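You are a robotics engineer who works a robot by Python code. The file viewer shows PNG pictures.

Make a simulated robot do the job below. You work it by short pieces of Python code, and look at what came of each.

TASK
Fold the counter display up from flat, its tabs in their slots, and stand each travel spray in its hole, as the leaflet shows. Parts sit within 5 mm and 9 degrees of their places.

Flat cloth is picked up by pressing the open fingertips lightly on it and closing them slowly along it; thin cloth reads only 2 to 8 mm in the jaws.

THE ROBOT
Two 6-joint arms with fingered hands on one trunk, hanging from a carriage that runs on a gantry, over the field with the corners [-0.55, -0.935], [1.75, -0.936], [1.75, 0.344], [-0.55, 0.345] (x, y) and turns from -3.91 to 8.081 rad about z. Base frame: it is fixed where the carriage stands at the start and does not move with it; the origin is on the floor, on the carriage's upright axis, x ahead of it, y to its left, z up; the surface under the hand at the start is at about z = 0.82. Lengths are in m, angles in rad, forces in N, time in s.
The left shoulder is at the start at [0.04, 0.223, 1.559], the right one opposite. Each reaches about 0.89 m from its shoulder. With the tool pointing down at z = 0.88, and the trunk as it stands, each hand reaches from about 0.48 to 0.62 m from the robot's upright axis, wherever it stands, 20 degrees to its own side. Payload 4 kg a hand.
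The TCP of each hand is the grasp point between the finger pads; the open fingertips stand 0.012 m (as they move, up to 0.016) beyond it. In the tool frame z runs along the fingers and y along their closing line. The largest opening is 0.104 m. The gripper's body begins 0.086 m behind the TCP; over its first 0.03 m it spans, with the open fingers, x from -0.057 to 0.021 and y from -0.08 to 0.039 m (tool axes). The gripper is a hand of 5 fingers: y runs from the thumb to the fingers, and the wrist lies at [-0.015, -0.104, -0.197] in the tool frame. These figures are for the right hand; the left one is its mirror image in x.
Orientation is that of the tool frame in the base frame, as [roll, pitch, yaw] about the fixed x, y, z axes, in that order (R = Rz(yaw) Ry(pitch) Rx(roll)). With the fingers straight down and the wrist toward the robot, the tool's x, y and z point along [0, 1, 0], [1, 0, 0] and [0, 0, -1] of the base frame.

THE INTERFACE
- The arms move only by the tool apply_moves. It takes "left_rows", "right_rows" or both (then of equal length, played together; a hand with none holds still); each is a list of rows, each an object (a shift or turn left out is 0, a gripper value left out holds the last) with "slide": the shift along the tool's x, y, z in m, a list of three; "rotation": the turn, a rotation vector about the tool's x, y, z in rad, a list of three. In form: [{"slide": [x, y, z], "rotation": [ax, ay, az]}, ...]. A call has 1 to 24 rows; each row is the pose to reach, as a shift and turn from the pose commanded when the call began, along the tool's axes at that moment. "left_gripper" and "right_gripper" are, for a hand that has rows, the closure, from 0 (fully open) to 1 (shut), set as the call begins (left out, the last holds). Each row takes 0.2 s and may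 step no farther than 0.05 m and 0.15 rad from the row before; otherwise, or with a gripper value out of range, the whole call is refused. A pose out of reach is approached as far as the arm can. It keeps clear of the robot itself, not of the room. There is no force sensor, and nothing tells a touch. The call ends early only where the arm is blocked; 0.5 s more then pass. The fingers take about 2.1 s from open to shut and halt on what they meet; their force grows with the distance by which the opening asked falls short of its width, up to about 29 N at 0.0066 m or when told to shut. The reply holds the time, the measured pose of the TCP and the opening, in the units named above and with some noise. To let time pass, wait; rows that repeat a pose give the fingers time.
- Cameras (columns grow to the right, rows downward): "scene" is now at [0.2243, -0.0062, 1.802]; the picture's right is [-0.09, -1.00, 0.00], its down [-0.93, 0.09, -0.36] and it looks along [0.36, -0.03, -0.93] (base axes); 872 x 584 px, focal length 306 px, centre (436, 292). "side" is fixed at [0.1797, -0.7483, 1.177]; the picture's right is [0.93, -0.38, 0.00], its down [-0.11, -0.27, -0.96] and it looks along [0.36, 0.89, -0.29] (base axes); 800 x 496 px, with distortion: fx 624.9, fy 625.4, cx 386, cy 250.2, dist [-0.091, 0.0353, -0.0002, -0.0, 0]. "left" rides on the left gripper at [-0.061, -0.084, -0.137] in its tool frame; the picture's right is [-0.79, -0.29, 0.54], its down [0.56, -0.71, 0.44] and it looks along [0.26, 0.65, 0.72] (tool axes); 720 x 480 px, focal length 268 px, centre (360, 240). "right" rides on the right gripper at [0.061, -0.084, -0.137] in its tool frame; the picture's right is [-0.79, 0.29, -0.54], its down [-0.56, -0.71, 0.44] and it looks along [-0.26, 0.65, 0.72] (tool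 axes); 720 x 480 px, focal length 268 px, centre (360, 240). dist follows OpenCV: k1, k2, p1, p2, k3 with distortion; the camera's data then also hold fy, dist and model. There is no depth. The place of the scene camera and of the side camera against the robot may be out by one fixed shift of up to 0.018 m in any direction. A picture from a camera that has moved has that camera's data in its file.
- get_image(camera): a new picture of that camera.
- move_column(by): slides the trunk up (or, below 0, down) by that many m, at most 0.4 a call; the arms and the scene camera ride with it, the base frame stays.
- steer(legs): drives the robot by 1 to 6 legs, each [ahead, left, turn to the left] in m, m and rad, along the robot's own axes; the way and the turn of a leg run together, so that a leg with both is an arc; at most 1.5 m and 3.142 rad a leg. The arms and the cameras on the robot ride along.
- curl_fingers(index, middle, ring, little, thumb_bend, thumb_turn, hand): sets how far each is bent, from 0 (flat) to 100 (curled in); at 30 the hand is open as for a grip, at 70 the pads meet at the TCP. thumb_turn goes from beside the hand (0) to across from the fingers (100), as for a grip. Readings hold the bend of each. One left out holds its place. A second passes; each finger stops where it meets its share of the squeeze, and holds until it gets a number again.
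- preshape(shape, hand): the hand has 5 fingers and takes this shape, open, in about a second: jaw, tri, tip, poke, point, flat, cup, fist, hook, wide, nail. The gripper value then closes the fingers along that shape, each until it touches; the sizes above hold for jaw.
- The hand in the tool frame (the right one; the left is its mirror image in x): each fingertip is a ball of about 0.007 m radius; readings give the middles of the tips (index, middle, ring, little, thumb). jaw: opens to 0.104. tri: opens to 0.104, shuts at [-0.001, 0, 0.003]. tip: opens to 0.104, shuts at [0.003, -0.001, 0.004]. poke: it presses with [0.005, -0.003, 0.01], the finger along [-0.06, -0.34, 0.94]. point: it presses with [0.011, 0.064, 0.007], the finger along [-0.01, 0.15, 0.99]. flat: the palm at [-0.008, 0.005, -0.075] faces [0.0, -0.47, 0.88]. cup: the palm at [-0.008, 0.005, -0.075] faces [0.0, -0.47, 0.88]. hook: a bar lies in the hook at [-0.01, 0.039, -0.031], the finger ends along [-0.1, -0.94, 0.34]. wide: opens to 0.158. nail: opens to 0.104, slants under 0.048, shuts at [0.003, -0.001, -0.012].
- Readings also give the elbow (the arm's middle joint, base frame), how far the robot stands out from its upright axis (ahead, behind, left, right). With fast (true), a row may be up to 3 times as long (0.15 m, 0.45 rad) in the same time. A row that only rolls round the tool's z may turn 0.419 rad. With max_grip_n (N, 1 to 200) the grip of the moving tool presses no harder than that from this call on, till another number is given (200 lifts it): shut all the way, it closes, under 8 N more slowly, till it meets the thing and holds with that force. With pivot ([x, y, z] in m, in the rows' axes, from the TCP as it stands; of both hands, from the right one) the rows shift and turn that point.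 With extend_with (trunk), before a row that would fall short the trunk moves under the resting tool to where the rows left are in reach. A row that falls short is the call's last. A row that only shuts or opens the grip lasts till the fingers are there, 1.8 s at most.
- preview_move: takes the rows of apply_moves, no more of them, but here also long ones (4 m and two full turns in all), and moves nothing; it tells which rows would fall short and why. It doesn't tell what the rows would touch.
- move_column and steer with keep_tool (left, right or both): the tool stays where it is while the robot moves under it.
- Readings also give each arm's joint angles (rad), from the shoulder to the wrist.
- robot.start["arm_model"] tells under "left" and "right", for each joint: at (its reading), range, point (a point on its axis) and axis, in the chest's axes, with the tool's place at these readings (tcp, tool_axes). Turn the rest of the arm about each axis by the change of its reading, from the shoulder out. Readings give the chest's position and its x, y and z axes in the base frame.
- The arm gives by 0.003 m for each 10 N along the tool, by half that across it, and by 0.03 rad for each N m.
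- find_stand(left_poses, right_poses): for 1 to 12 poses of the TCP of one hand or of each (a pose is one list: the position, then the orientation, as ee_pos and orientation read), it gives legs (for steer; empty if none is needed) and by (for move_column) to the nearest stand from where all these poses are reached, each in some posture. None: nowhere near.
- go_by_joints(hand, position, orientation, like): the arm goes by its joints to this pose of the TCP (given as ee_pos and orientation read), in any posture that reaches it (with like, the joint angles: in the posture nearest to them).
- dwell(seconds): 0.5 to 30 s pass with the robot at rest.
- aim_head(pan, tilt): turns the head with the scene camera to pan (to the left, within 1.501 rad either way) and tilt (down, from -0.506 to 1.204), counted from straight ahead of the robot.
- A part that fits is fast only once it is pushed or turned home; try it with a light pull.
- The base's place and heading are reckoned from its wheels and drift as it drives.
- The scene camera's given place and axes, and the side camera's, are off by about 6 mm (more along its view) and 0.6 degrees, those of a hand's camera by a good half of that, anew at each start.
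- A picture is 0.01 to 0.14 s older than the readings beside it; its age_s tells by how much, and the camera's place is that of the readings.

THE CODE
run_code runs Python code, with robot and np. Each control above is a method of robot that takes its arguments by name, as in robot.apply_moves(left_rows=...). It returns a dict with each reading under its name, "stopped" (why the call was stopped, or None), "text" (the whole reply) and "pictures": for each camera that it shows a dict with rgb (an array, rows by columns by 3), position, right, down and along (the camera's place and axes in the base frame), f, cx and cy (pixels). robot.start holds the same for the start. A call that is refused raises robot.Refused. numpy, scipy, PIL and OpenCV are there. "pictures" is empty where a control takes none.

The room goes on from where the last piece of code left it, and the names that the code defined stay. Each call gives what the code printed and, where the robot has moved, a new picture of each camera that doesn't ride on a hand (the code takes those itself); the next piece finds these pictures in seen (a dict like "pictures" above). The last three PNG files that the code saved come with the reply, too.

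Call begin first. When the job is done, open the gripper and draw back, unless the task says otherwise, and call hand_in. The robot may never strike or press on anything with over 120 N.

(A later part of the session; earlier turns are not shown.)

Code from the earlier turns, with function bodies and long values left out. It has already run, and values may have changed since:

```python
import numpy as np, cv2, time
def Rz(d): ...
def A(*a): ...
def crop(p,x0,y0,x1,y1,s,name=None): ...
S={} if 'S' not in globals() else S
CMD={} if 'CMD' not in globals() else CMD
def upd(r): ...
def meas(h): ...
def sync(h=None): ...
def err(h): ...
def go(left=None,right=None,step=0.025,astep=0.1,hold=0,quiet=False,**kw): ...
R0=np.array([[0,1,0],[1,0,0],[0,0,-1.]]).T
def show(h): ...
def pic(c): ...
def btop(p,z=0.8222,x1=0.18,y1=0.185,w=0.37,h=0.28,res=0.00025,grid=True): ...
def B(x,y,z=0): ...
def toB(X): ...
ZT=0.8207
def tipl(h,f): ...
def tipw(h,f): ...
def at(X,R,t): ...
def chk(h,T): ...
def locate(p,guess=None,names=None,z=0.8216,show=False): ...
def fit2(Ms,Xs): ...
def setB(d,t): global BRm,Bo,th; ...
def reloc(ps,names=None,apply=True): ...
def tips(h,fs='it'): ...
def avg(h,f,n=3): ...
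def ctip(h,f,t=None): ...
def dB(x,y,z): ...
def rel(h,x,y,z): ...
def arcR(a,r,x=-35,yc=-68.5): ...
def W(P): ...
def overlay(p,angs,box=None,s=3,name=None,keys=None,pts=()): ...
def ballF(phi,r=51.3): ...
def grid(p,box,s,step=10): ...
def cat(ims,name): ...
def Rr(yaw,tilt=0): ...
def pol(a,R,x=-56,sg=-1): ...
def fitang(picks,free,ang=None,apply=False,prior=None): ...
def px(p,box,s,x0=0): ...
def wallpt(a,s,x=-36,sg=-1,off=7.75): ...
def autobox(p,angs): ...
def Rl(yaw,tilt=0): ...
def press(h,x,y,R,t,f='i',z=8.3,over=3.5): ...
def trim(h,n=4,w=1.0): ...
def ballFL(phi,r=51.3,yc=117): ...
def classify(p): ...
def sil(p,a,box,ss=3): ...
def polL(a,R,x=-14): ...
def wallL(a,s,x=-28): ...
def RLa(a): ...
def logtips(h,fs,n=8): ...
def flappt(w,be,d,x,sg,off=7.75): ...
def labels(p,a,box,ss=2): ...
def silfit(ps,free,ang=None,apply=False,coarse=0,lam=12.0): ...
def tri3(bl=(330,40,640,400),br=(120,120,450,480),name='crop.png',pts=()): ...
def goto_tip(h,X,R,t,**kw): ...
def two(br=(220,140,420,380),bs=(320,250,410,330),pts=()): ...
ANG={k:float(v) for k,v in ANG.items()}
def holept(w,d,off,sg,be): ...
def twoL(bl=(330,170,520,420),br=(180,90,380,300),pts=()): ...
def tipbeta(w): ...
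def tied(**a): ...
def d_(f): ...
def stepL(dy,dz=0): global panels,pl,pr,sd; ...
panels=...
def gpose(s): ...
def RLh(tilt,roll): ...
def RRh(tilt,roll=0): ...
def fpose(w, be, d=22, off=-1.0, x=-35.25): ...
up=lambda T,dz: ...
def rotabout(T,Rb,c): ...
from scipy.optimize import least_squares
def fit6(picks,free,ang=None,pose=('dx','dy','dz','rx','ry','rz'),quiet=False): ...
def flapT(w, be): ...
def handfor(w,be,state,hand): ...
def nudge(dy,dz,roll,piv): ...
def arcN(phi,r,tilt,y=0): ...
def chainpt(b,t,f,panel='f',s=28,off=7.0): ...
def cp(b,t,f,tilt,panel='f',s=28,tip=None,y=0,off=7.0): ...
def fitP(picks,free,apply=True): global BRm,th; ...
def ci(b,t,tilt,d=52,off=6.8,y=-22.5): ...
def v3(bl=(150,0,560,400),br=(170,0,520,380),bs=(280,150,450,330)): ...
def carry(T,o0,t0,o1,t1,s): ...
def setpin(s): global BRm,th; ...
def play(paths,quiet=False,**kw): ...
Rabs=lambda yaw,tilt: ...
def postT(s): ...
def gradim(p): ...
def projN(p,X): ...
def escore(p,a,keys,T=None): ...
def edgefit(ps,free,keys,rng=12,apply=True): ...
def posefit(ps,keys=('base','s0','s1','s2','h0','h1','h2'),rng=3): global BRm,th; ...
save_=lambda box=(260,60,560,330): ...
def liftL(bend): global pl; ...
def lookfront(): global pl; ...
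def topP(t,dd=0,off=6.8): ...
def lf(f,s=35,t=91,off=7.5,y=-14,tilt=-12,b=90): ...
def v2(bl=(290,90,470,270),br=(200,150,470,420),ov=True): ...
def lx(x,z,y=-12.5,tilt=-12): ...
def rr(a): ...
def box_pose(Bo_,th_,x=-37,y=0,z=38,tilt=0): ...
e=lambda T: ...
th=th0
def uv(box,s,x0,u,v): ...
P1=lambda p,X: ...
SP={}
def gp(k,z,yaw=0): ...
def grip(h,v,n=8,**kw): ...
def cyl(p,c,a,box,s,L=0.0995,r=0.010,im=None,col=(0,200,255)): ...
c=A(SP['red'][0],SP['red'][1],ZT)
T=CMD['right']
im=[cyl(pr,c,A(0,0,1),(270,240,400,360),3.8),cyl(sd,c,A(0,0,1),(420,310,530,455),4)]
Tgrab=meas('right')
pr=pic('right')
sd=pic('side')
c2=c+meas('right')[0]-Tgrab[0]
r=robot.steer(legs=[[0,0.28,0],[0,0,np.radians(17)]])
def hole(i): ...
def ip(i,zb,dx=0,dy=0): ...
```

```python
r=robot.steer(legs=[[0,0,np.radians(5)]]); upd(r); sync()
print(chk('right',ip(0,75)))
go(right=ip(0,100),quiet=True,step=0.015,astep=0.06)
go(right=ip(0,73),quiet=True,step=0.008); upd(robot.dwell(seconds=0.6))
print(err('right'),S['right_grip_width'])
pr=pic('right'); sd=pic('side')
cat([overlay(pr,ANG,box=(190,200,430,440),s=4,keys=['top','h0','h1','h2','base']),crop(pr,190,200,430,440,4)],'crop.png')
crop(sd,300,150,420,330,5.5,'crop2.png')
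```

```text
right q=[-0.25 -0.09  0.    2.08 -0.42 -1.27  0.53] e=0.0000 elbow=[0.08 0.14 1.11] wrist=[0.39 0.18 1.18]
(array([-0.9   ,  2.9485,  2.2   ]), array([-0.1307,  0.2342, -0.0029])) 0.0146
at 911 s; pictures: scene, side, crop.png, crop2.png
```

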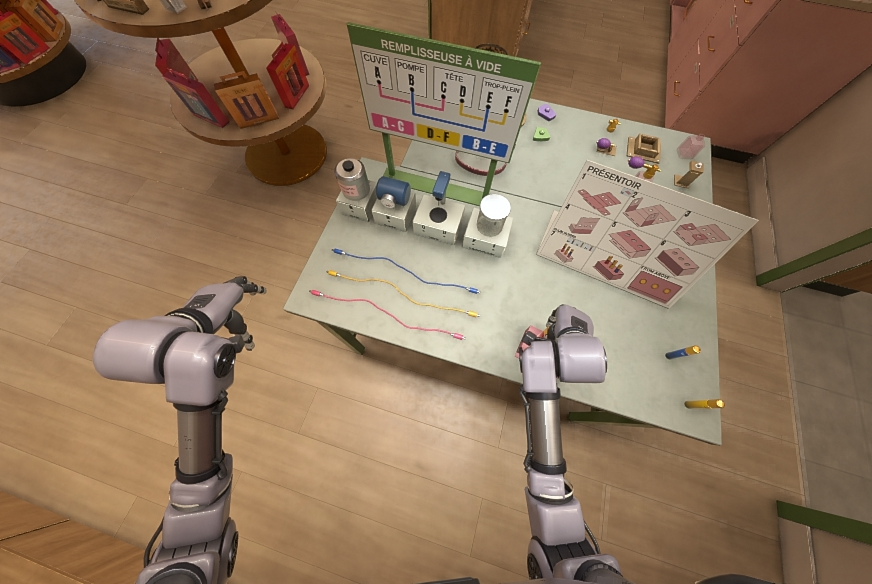

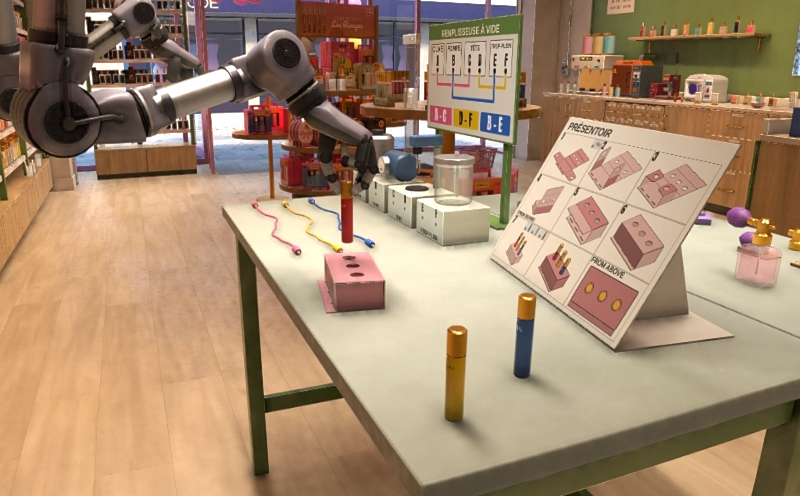

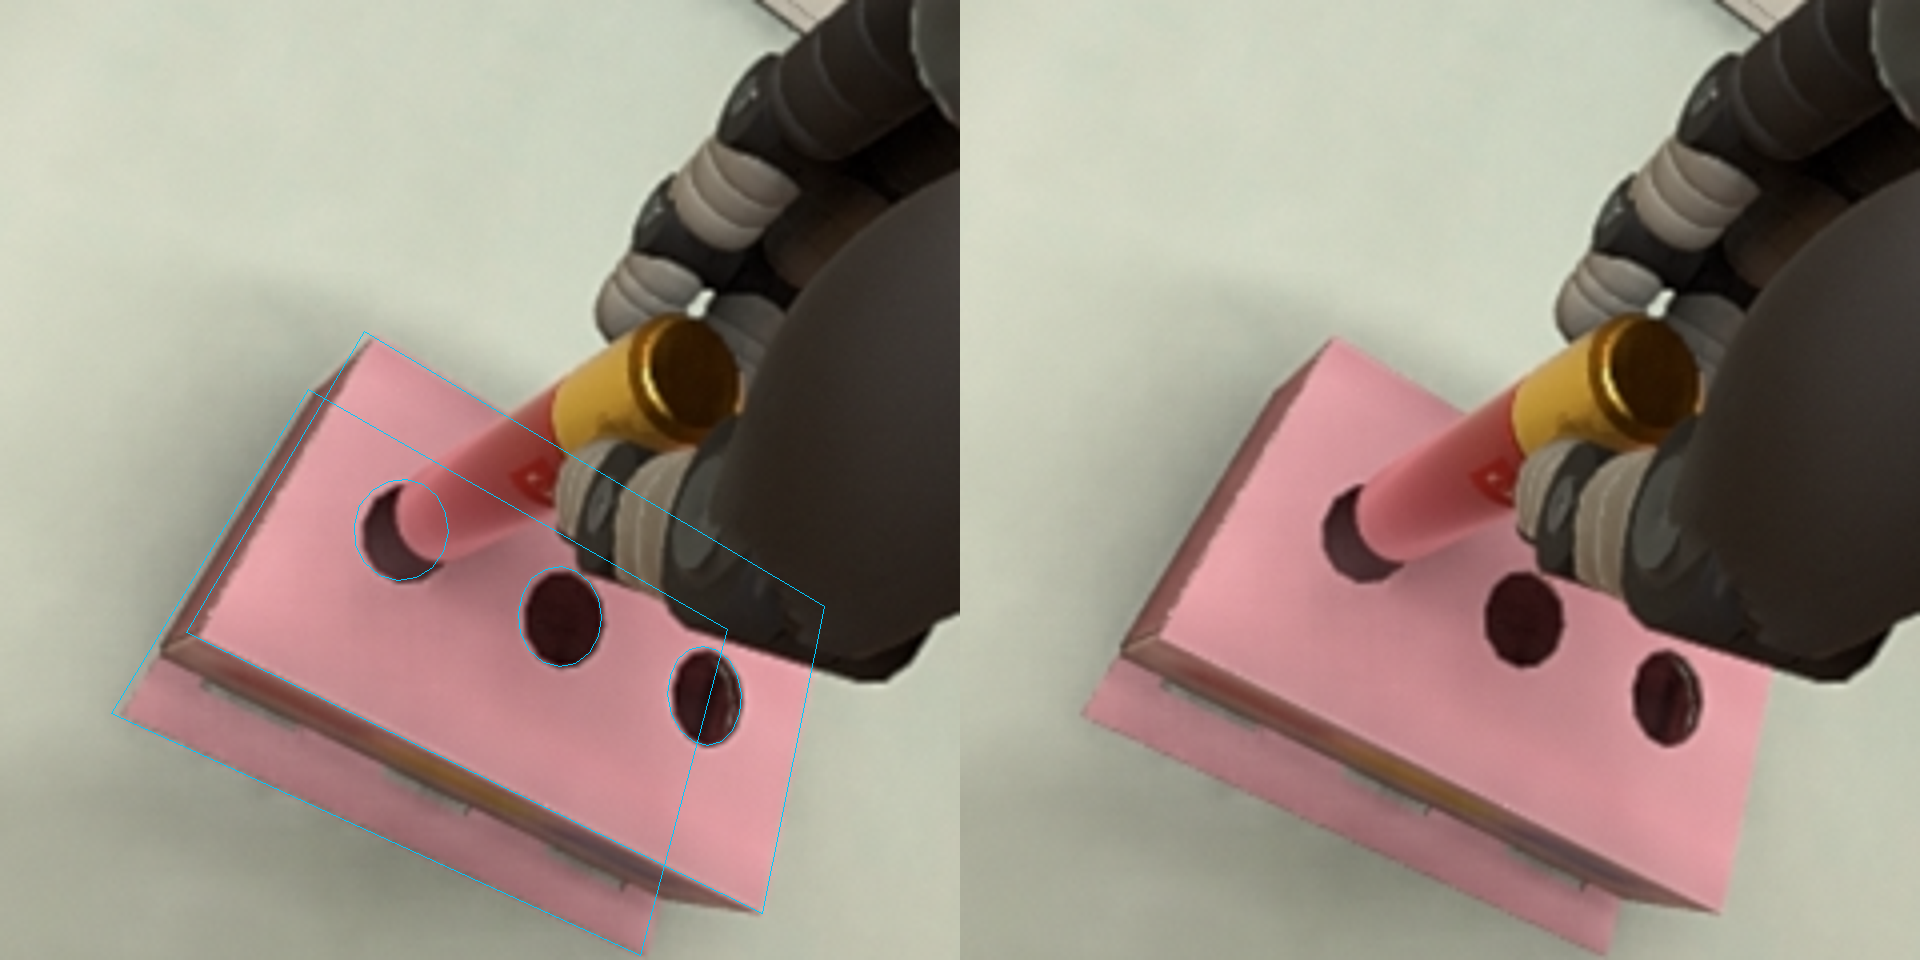

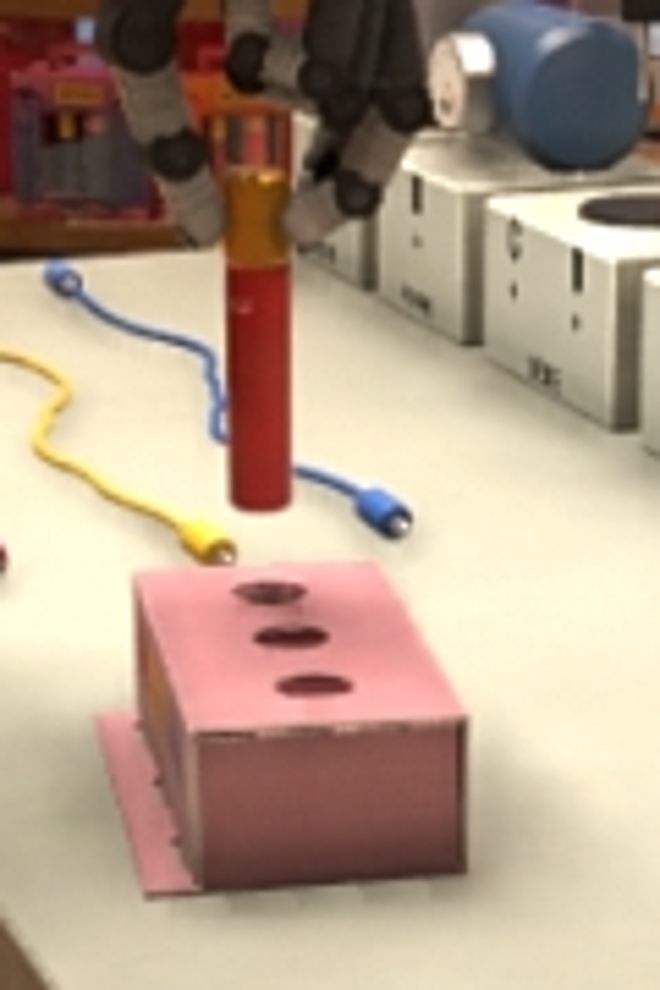

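```python
def relfit(i,views):
    H=hole(i)
    def res(x):
        out=[]
        a=A(x[3],x[4],1); a=a/np.linalg.norm(a)
        for p,h,b,t,w in views:
            bias=P1(p,H)-h; X=H+A(*x[:3])/1000
            out+=list(w*(P1(p,X)-bias-b))
            if t is not None: out+=list(0.7*w*(P1(p,X+0.0995*a)-bias-t))
        return np.array(out+[x[3]*3,x[4]*3])
    r=least_squares(res,[0,0,20,0,0])
    print('foot rel hole (world mm)',np.round(r.x[:3],1),'tilt deg',np.round(np.degrees(r.x[3:]),1),'res',np.round(r.fun,1))
    return r.x
f=lambda u,v:uv((190,200),4,960,u,v); g=lambda u,v:uv((300,150),5.5,0,u,v)
x=relfit(0,[(pr,f(1367,533),f(1401,519),f(1650,370),1),(sd,g(269,593),g(261,501),g(256,170),1)])
print(P1(pr,hole(0))-f(1367,533), (meas('right')[0]-hole(0))*1000)
```

```text
foot rel hole (world mm) [-2.5  2.  28.1] tilt deg [0.9 1.4] res [ 0.2 -0.3  0.1 -0.1 -0.7  0.2 -0.2  0.2  0.   0.1]
[-1.2303 -1.0654] [ -1.8563   4.3505 115.5418]
at 911 s; pictures: none, as the robot has not moved
```

```python
T=CMD['right']
go(right=(T[0]+A(0.0025,-0.002,-0.022),T[1]),quiet=True,step=0.005); upd(robot.dwell(seconds=0.8))
print(err('right'),S['right_grip_width'],(meas('right')[0]-hole(0))*1000)
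pr=pic('right'); sd=pic('side')
def two(): cat([crop(pr,260,260,390,390,7.5),crop(sd,315,170,385,300,7.5)],'crop.png')
two()
```

```text
(array([0.5   , 2.4485, 1.    ]), array([-0.1307,  0.2342, -0.0029])) 0.0146 [ 2.0437  1.8505 92.3418]
at 914 s; pictures: scene, side, crop.png
```

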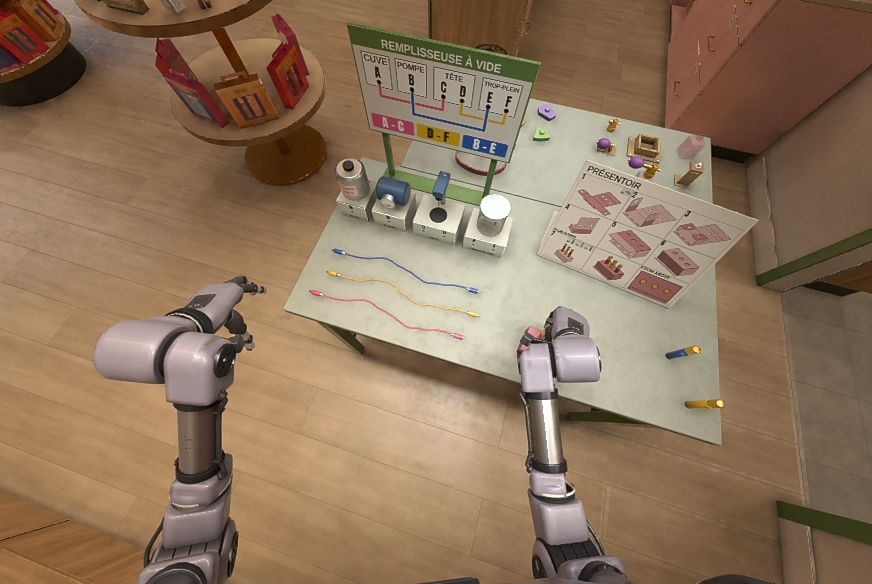

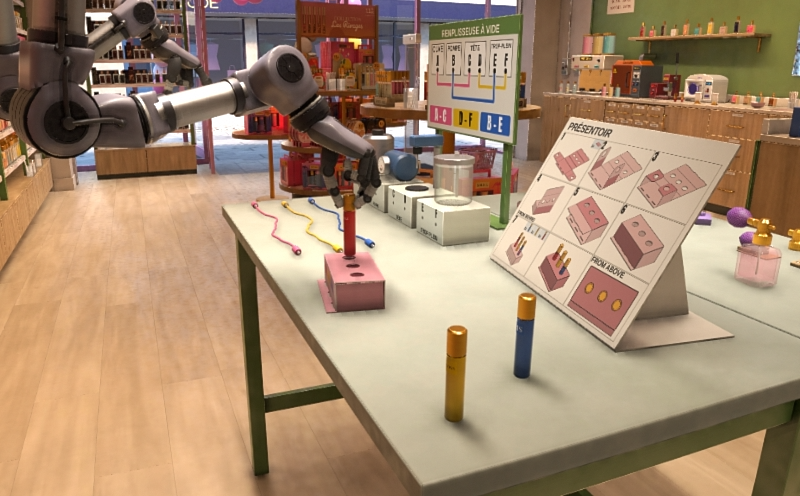

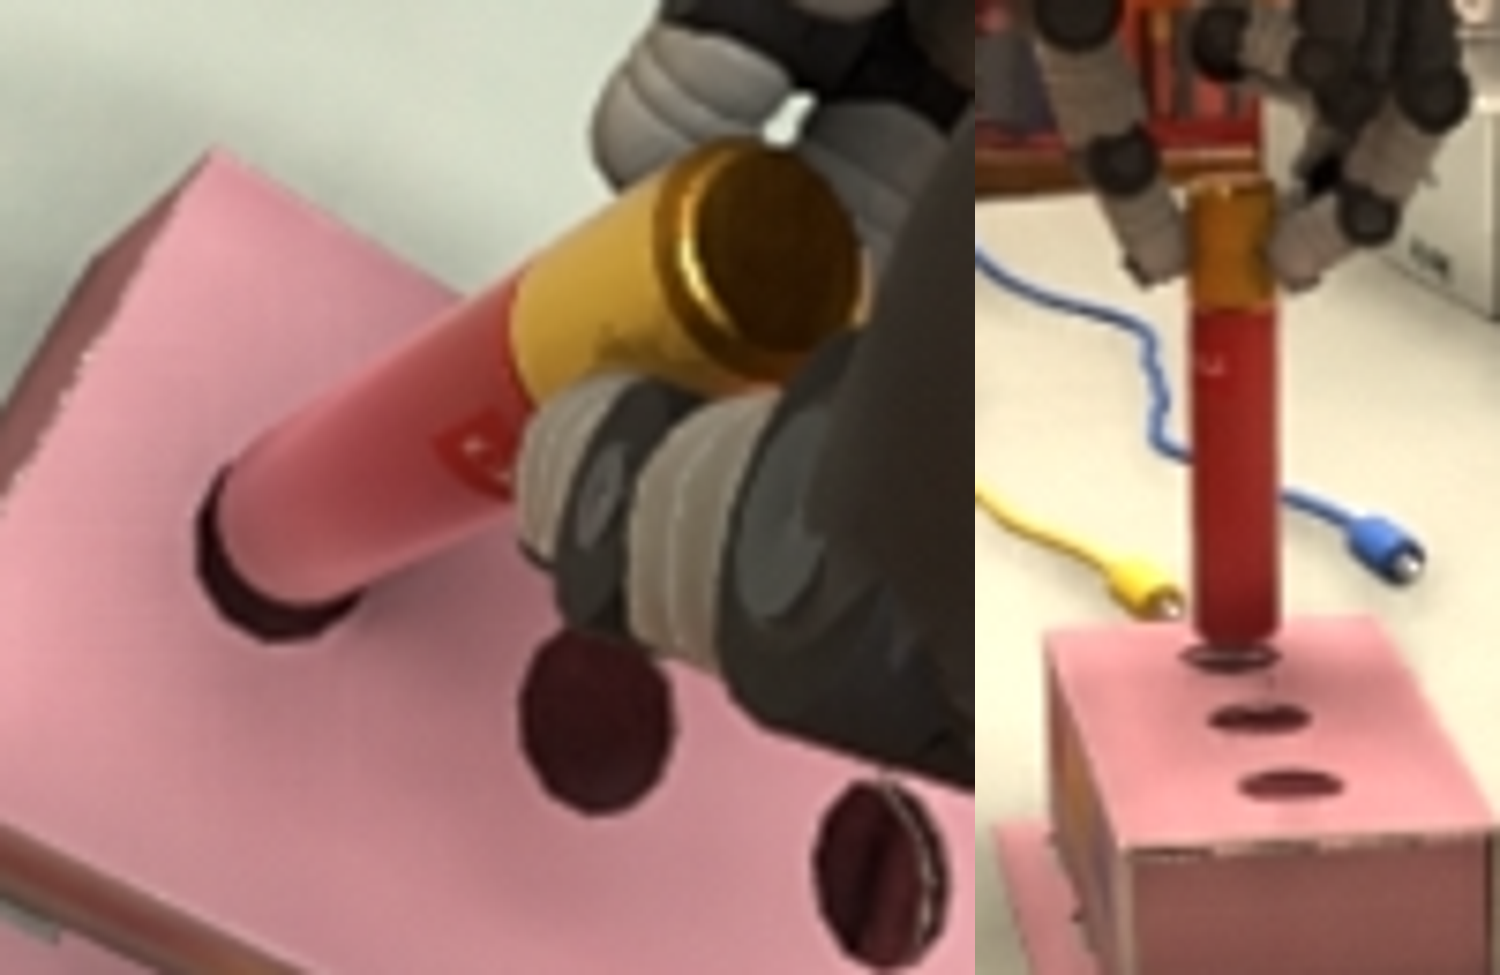

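```python
f=lambda u,v:uv((260,260),7.5,0,u,v); g=lambda u,v:uv((315,170),7.5,975,u,v)
x=relfit(0,[(pr,f(284,547),f(297,520),f(770,245),1),(sd,g(1230,657),g(1236,634),g(1231,183),1)])
assert np.hypot(x[0],x[1])<3
T=CMD['right']
go(right=(T[0]+A(-x[0]/1000,-x[1]/1000,-0.001),T[1]),quiet=True); 
go(right=up(CMD['right'],-0.013),quiet=True,step=0.002); upd(robot.dwell(seconds=0.6))
print(err('right'),S['right_grip_width'],(meas('right')[0]-hole(0))*1000)
pr=pic('right'); sd=pic('side'); two()
```

```text
foot rel hole (world mm) [1.8 1.  5.3] tilt deg [0.6 0.9] res [ 0.   0.  -0.  -0.  -0.  -0.3 -0.   0.4  0.   0. ]
(array([-0.8374,  2.4925,  1.1   ]), array([-0.1307,  0.2342, -0.0029])) 0.015 [-1.0563  0.8505 78.4418]
at 917 s; pictures: scene, side, crop.png
```

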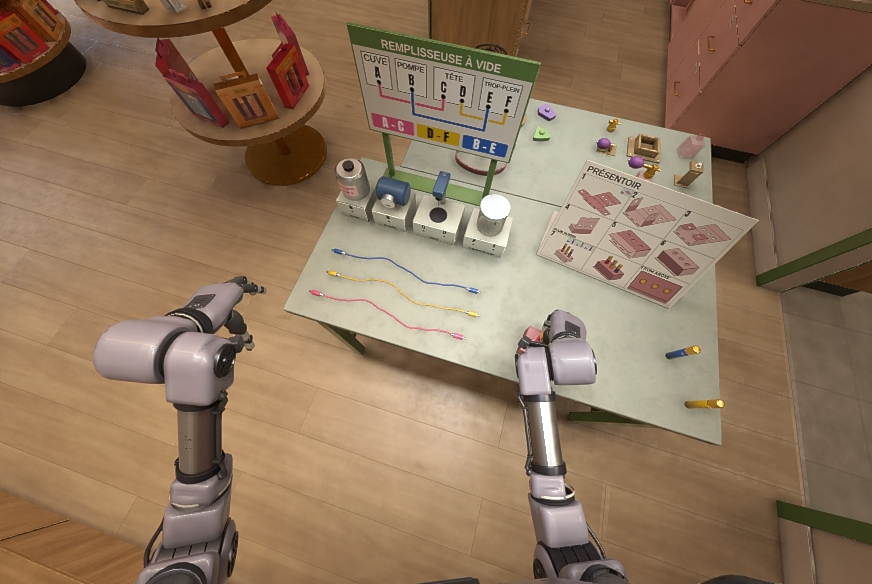

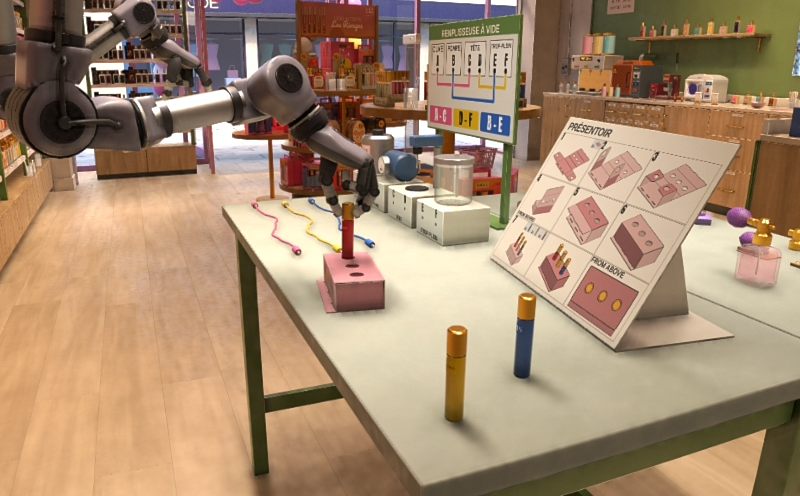

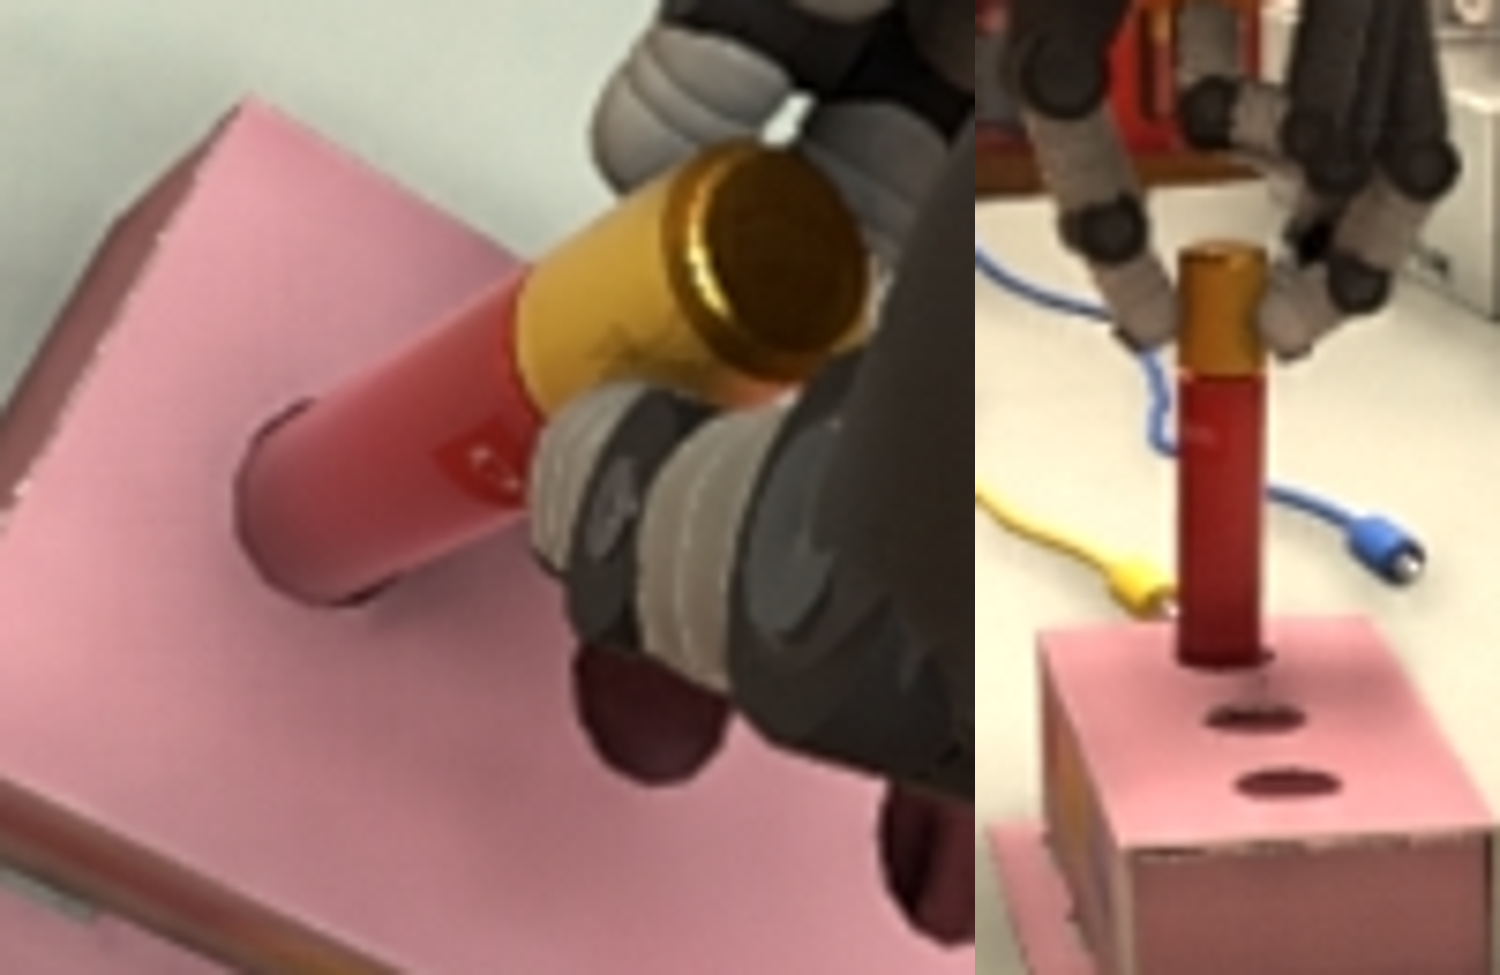

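```python
T=CMD['right']; print(Tgrab[0][2],meas('right')[0][2])
dz=Tgrab[0][2]+0.0015-meas('right')[0][2]
go(right=(T[0]+A(0.0008,0,-0.004),T[1]),quiet=True,step=0.002)
go(right=up(CMD['right'],dz+0.004),quiet=True,step=0.003); upd(robot.dwell(seconds=0.6))
print(err('right'),S['right_grip_width'],meas('right')[0][2])
pr=pic('right'); sd=pic('side'); cat([crop(pr,270,240,400,370,7.5),crop(sd,315,190,385,320,7.5)],'crop.png')
```

```text
0.9091 0.9473
(array([0.3626, 3.4925, 2.2   ]), array([-0.1307,  0.2342, -0.0029])) 0.0154 0.9117
at 921 s; pictures: scene, side, crop.png
```

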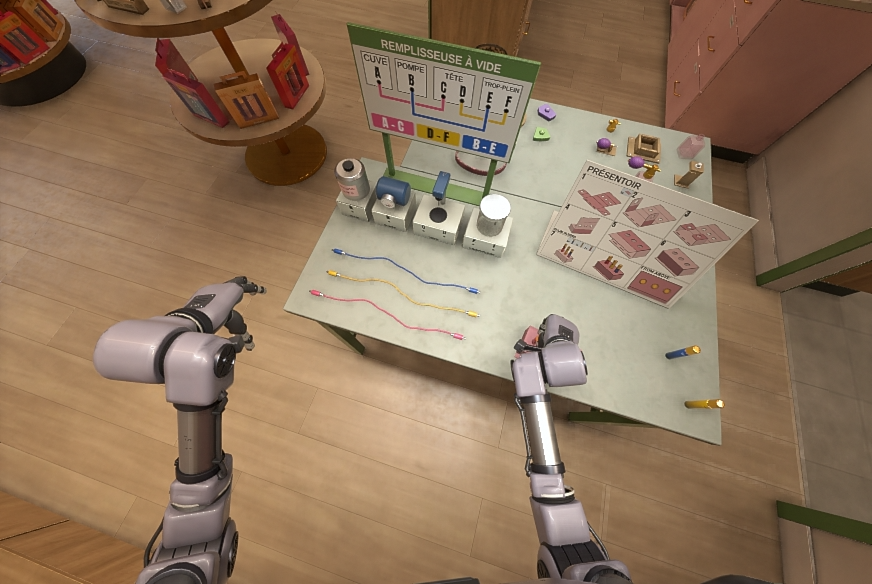

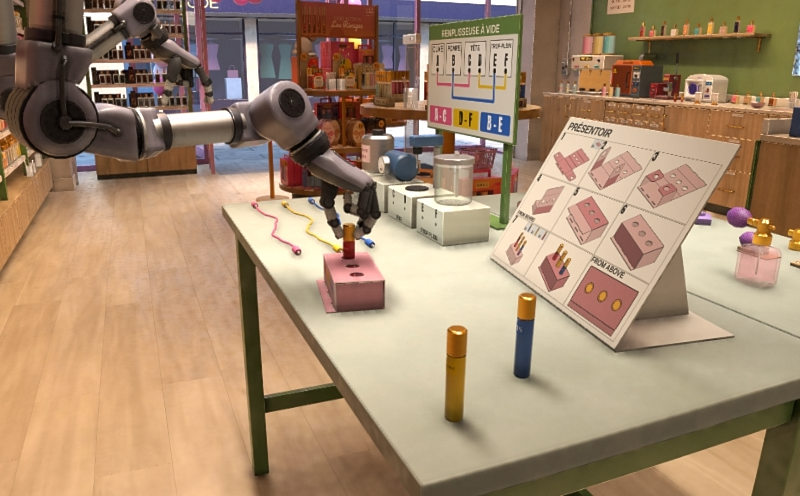

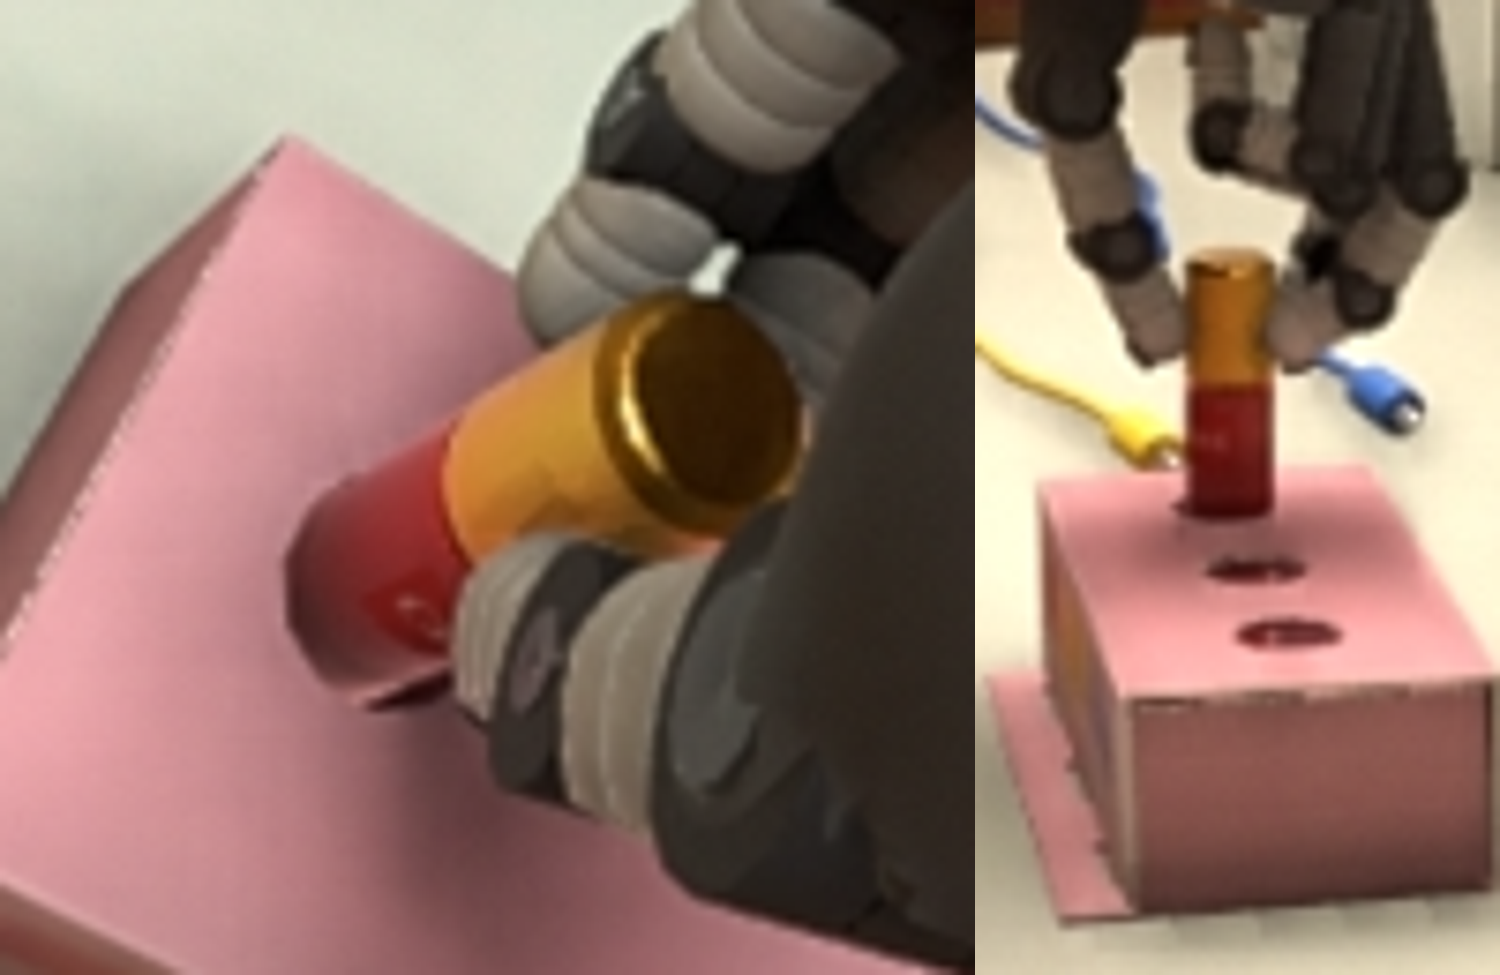

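```python
T=CMD['right']; go(right=(T[0]+A(-0.0007,-0.0005,-0.0012),T[1]),quiet=True); upd(robot.dwell(seconds=0.5)); print(err('right'),meas('right')[0][2])
grip('right',0.58,n=6); upd(robot.dwell(seconds=0.8)); show('right')
go(right=up(CMD['right'],0.03),quiet=True,step=0.008)
go(right=up(CMD['right'],0.03),quiet=True)
pr=pic('right'); sd=pic('side'); cat([crop(pr,200,210,440,450,4),crop(sd,310,190,400,320,7.4)],'crop.png')
```

```text
(array([0.3626, 2.8925, 1.3   ]), array([-0.1307,  0.2342, -0.0029])) 0.9096
right tri [53.0, 54.0, 95.0, 96.0, 53.0, 100.0] 0.0437 [[8.3, 29.1, 4.2], [-10.5, 27.5, 2.7], [-26.4, -6.9, -56.2], [-41.5, -10.2, -62.1], [0.1, -30.3, 3.0]]
at 927 s; pictures: scene, side, crop.png
```

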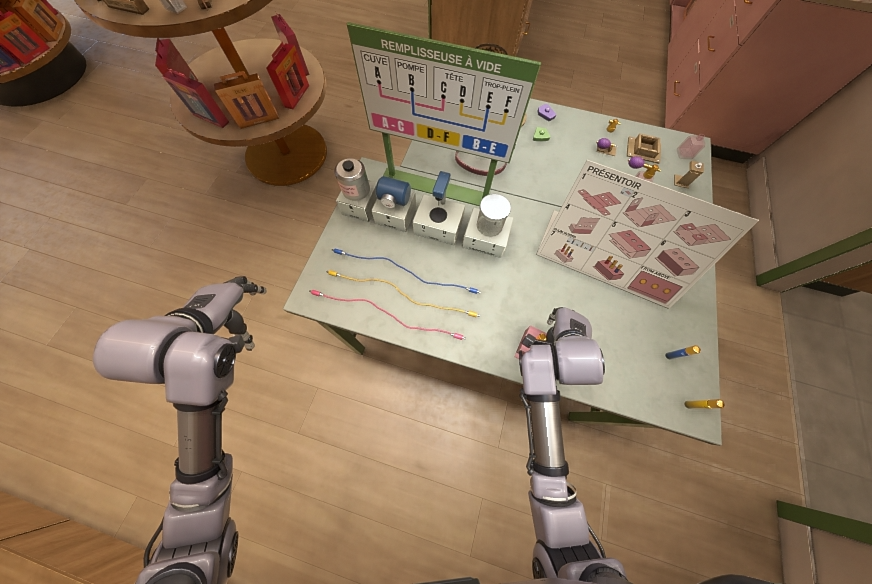

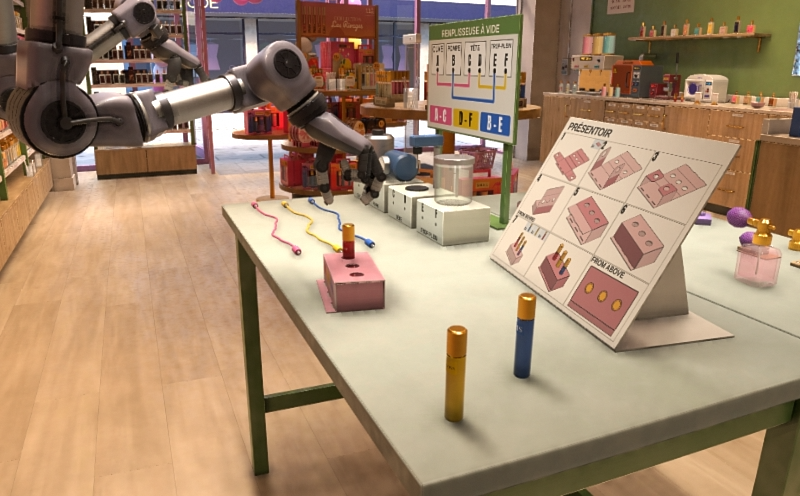

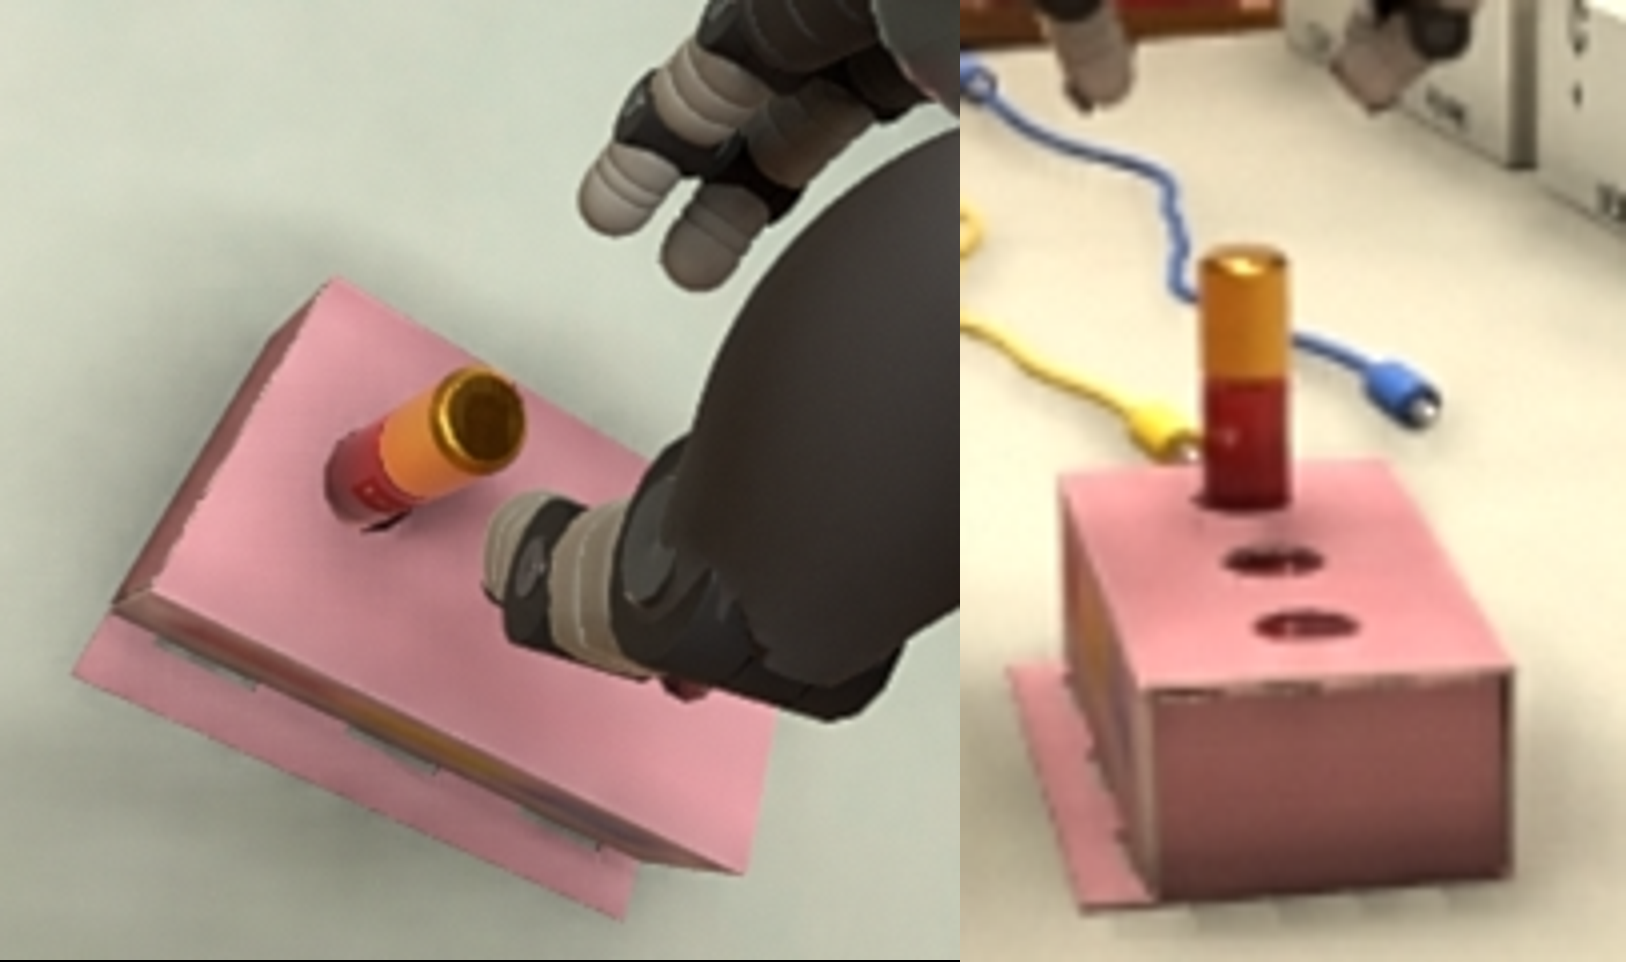

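```python
def heading(): a=S['chest axes'][0]; return np.degrees(np.arctan2(a[1],a[0]))
def carry_pose(z=1.04):
    h=heading(); c_=A(*S['chest position']); p=c_+Rz(h)@A(0.445,-0.333,0); p[2]=z; return (p,Rz(h)@R0)
go(right=up(CMD['right'],0.04),quiet=True)
go(right=carry_pose(),quiet=True)
r=robot.steer(legs=[[0,0,-np.radians(heading())],[0,-0.26,0]]); upd(r); sync(); print(r['stopped'],S['chest position'],heading())
grip('right',0.52,n=3,max_grip_n=5)
print(chk('right',gp('yellow',0.95)))
go(right=gp('yellow',0.97),quiet=True)
go(right=gp('yellow',0.94),quiet=True,step=0.01); upd(robot.dwell(seconds=0.6)); print(err('right'))
pr=pic('right'); sd=pic('side')
c=A(SP['yellow'][0],SP['yellow'][1],ZT)
cat([cyl(pr,c,A(0,0,1),(260,250,390,380),7.4),cyl(sd,c,A(0,0,1),(400,260,550,460),4.8)],'crop.png')
```

```text
None [0.0243, 0.055, 1.4537] -0.42971028940104355
right q=[-0.15  0.15  0.    1.93  0.12 -1.13  0.05] e=0.0000 elbow=[ 0.04 -0.22  1.11] wrist=[ 0.35 -0.27  1.15]
(array([ 1.6834, -1.0936,  1.1   ]), array([-0.1717,  0.0916, -0.2177]))
at 937 s; pictures: scene, side, crop.png
```

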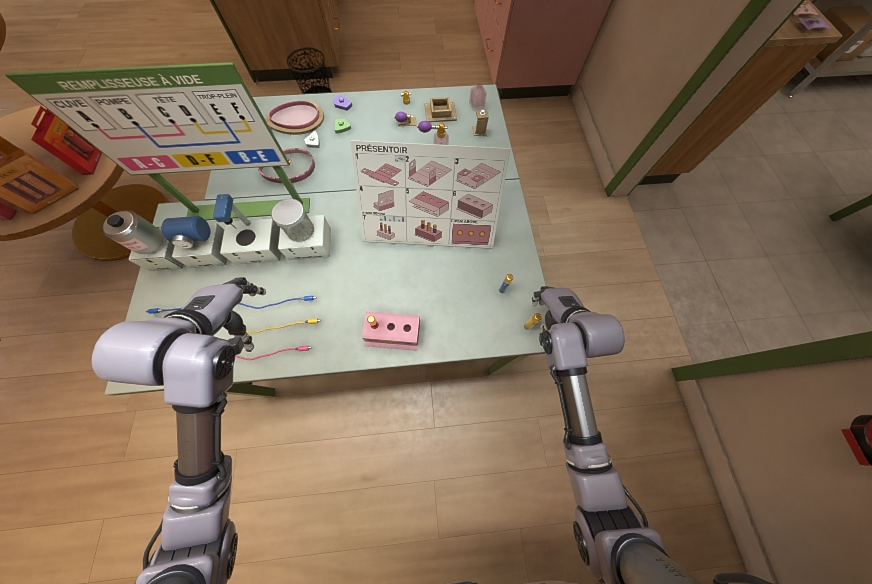

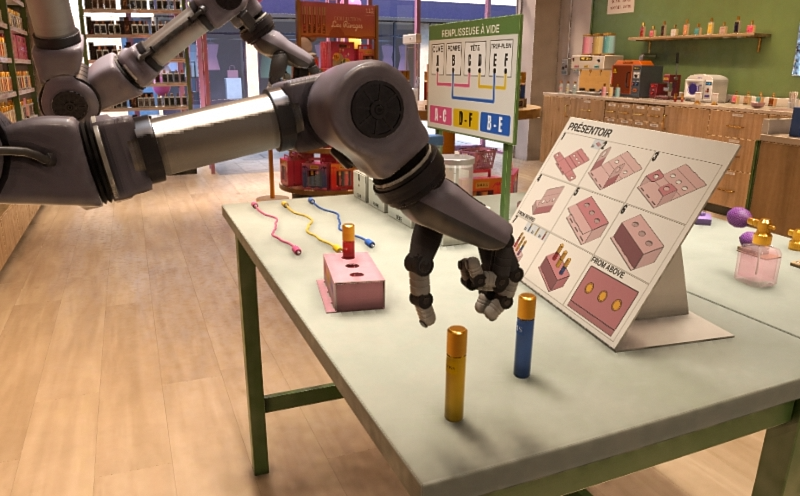

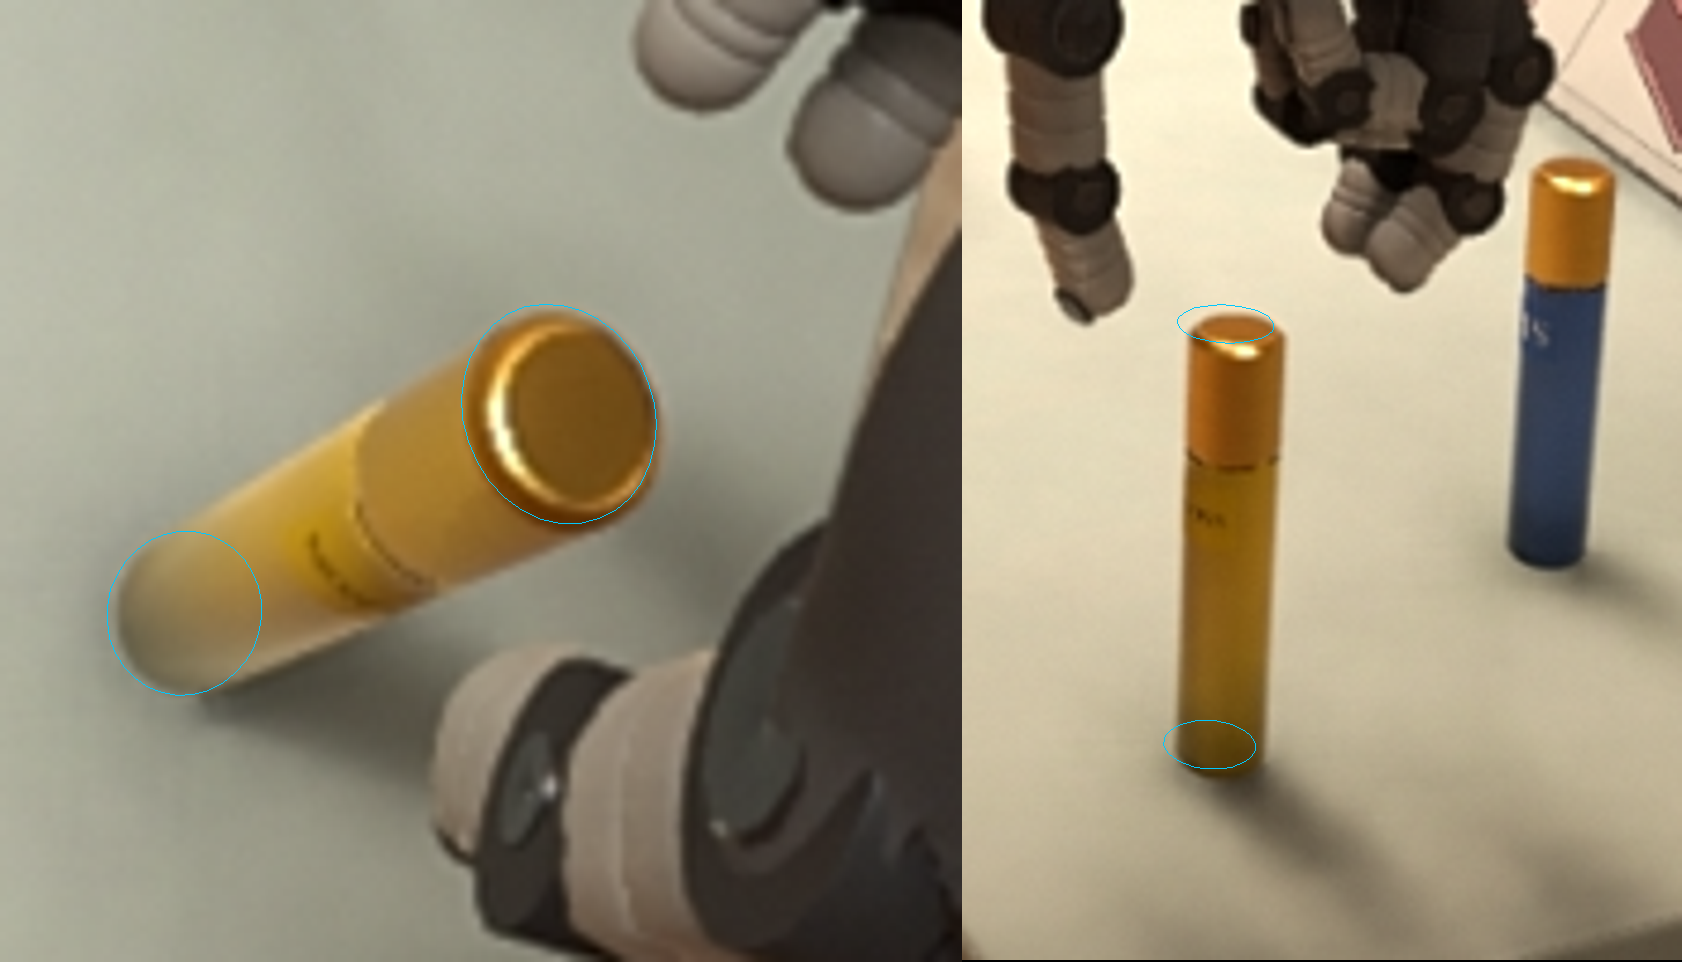

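```python
def servo(h,P,n=2,tol=0.0007):
    for i in range(n):
        upd(robot.dwell(seconds=0.5)); d=P-meas(h)[0]
        if np.abs(d).max()<tol: break
        go(**{h:(CMD[h][0]+0.7*d,CMD[h][1])},quiet=True)
    return np.round((meas(h)[0]-P)*1000,1)
SP['yellow'][1]-=0.0008
c=A(SP['yellow'][0],SP['yellow'][1],ZT)
go(right=gp('yellow',0.909),quiet=True,step=0.008)
print(servo('right',A(c[0]-0.0005,c[1]+0.0014,0.909)))
grip('right',0.72,n=5,max_grip_n=5)
grip('right',0.90,n=8,max_grip_n=5); upd(robot.dwell(seconds=1.0)); show('right')
pr=pic('right'); sd=pic('side')
im=[cyl(pr,c,A(0,0,1),(270,240,400,360),3.8),cyl(sd,c,A(0,0,1),(400,290,510,435),4)]
Tgrab=meas('right'); print(Tgrab[0])
go(right=up(CMD['right'],0.012),quiet=True,step=0.003); upd(robot.dwell(seconds=0.8)); show('right')
pr=pic('right'); sd=pic('side'); c2=c+meas('right')[0]-Tgrab[0]
cat(im+[cyl(pr,c2,A(0,0,1),(270,240,400,360),3.8),cyl(sd,c2,A(0,0,1),(400,280,510,425),4)],'crop.png')
```

```text
[ 0.8 -1.7 -0.3]
right tri [66.0, 67.0, 100.0, 100.0, 63.0, 100.0] 0.0149 [[7.2, 13.2, 3.1], [-10.6, 12.4, 3.3], [-27.0, -5.0, -64.1], [-43.8, -7.2, -70.1], [-0.3, -16.6, 3.2]]
[ 0.4581 -0.2595  0.9086]
right tri [66.0, 66.0, 100.0, 100.0, 63.0, 100.0] 0.0146 [[7.2, 13.2, 3.1], [-9.3, 11.8, 4.5], [-27.0, -5.0, -64.1], [-43.8, -7.2, -70.1], [0.1, -16.0, 3.5]]
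at 948 s; pictures: scene, side, crop.png
```

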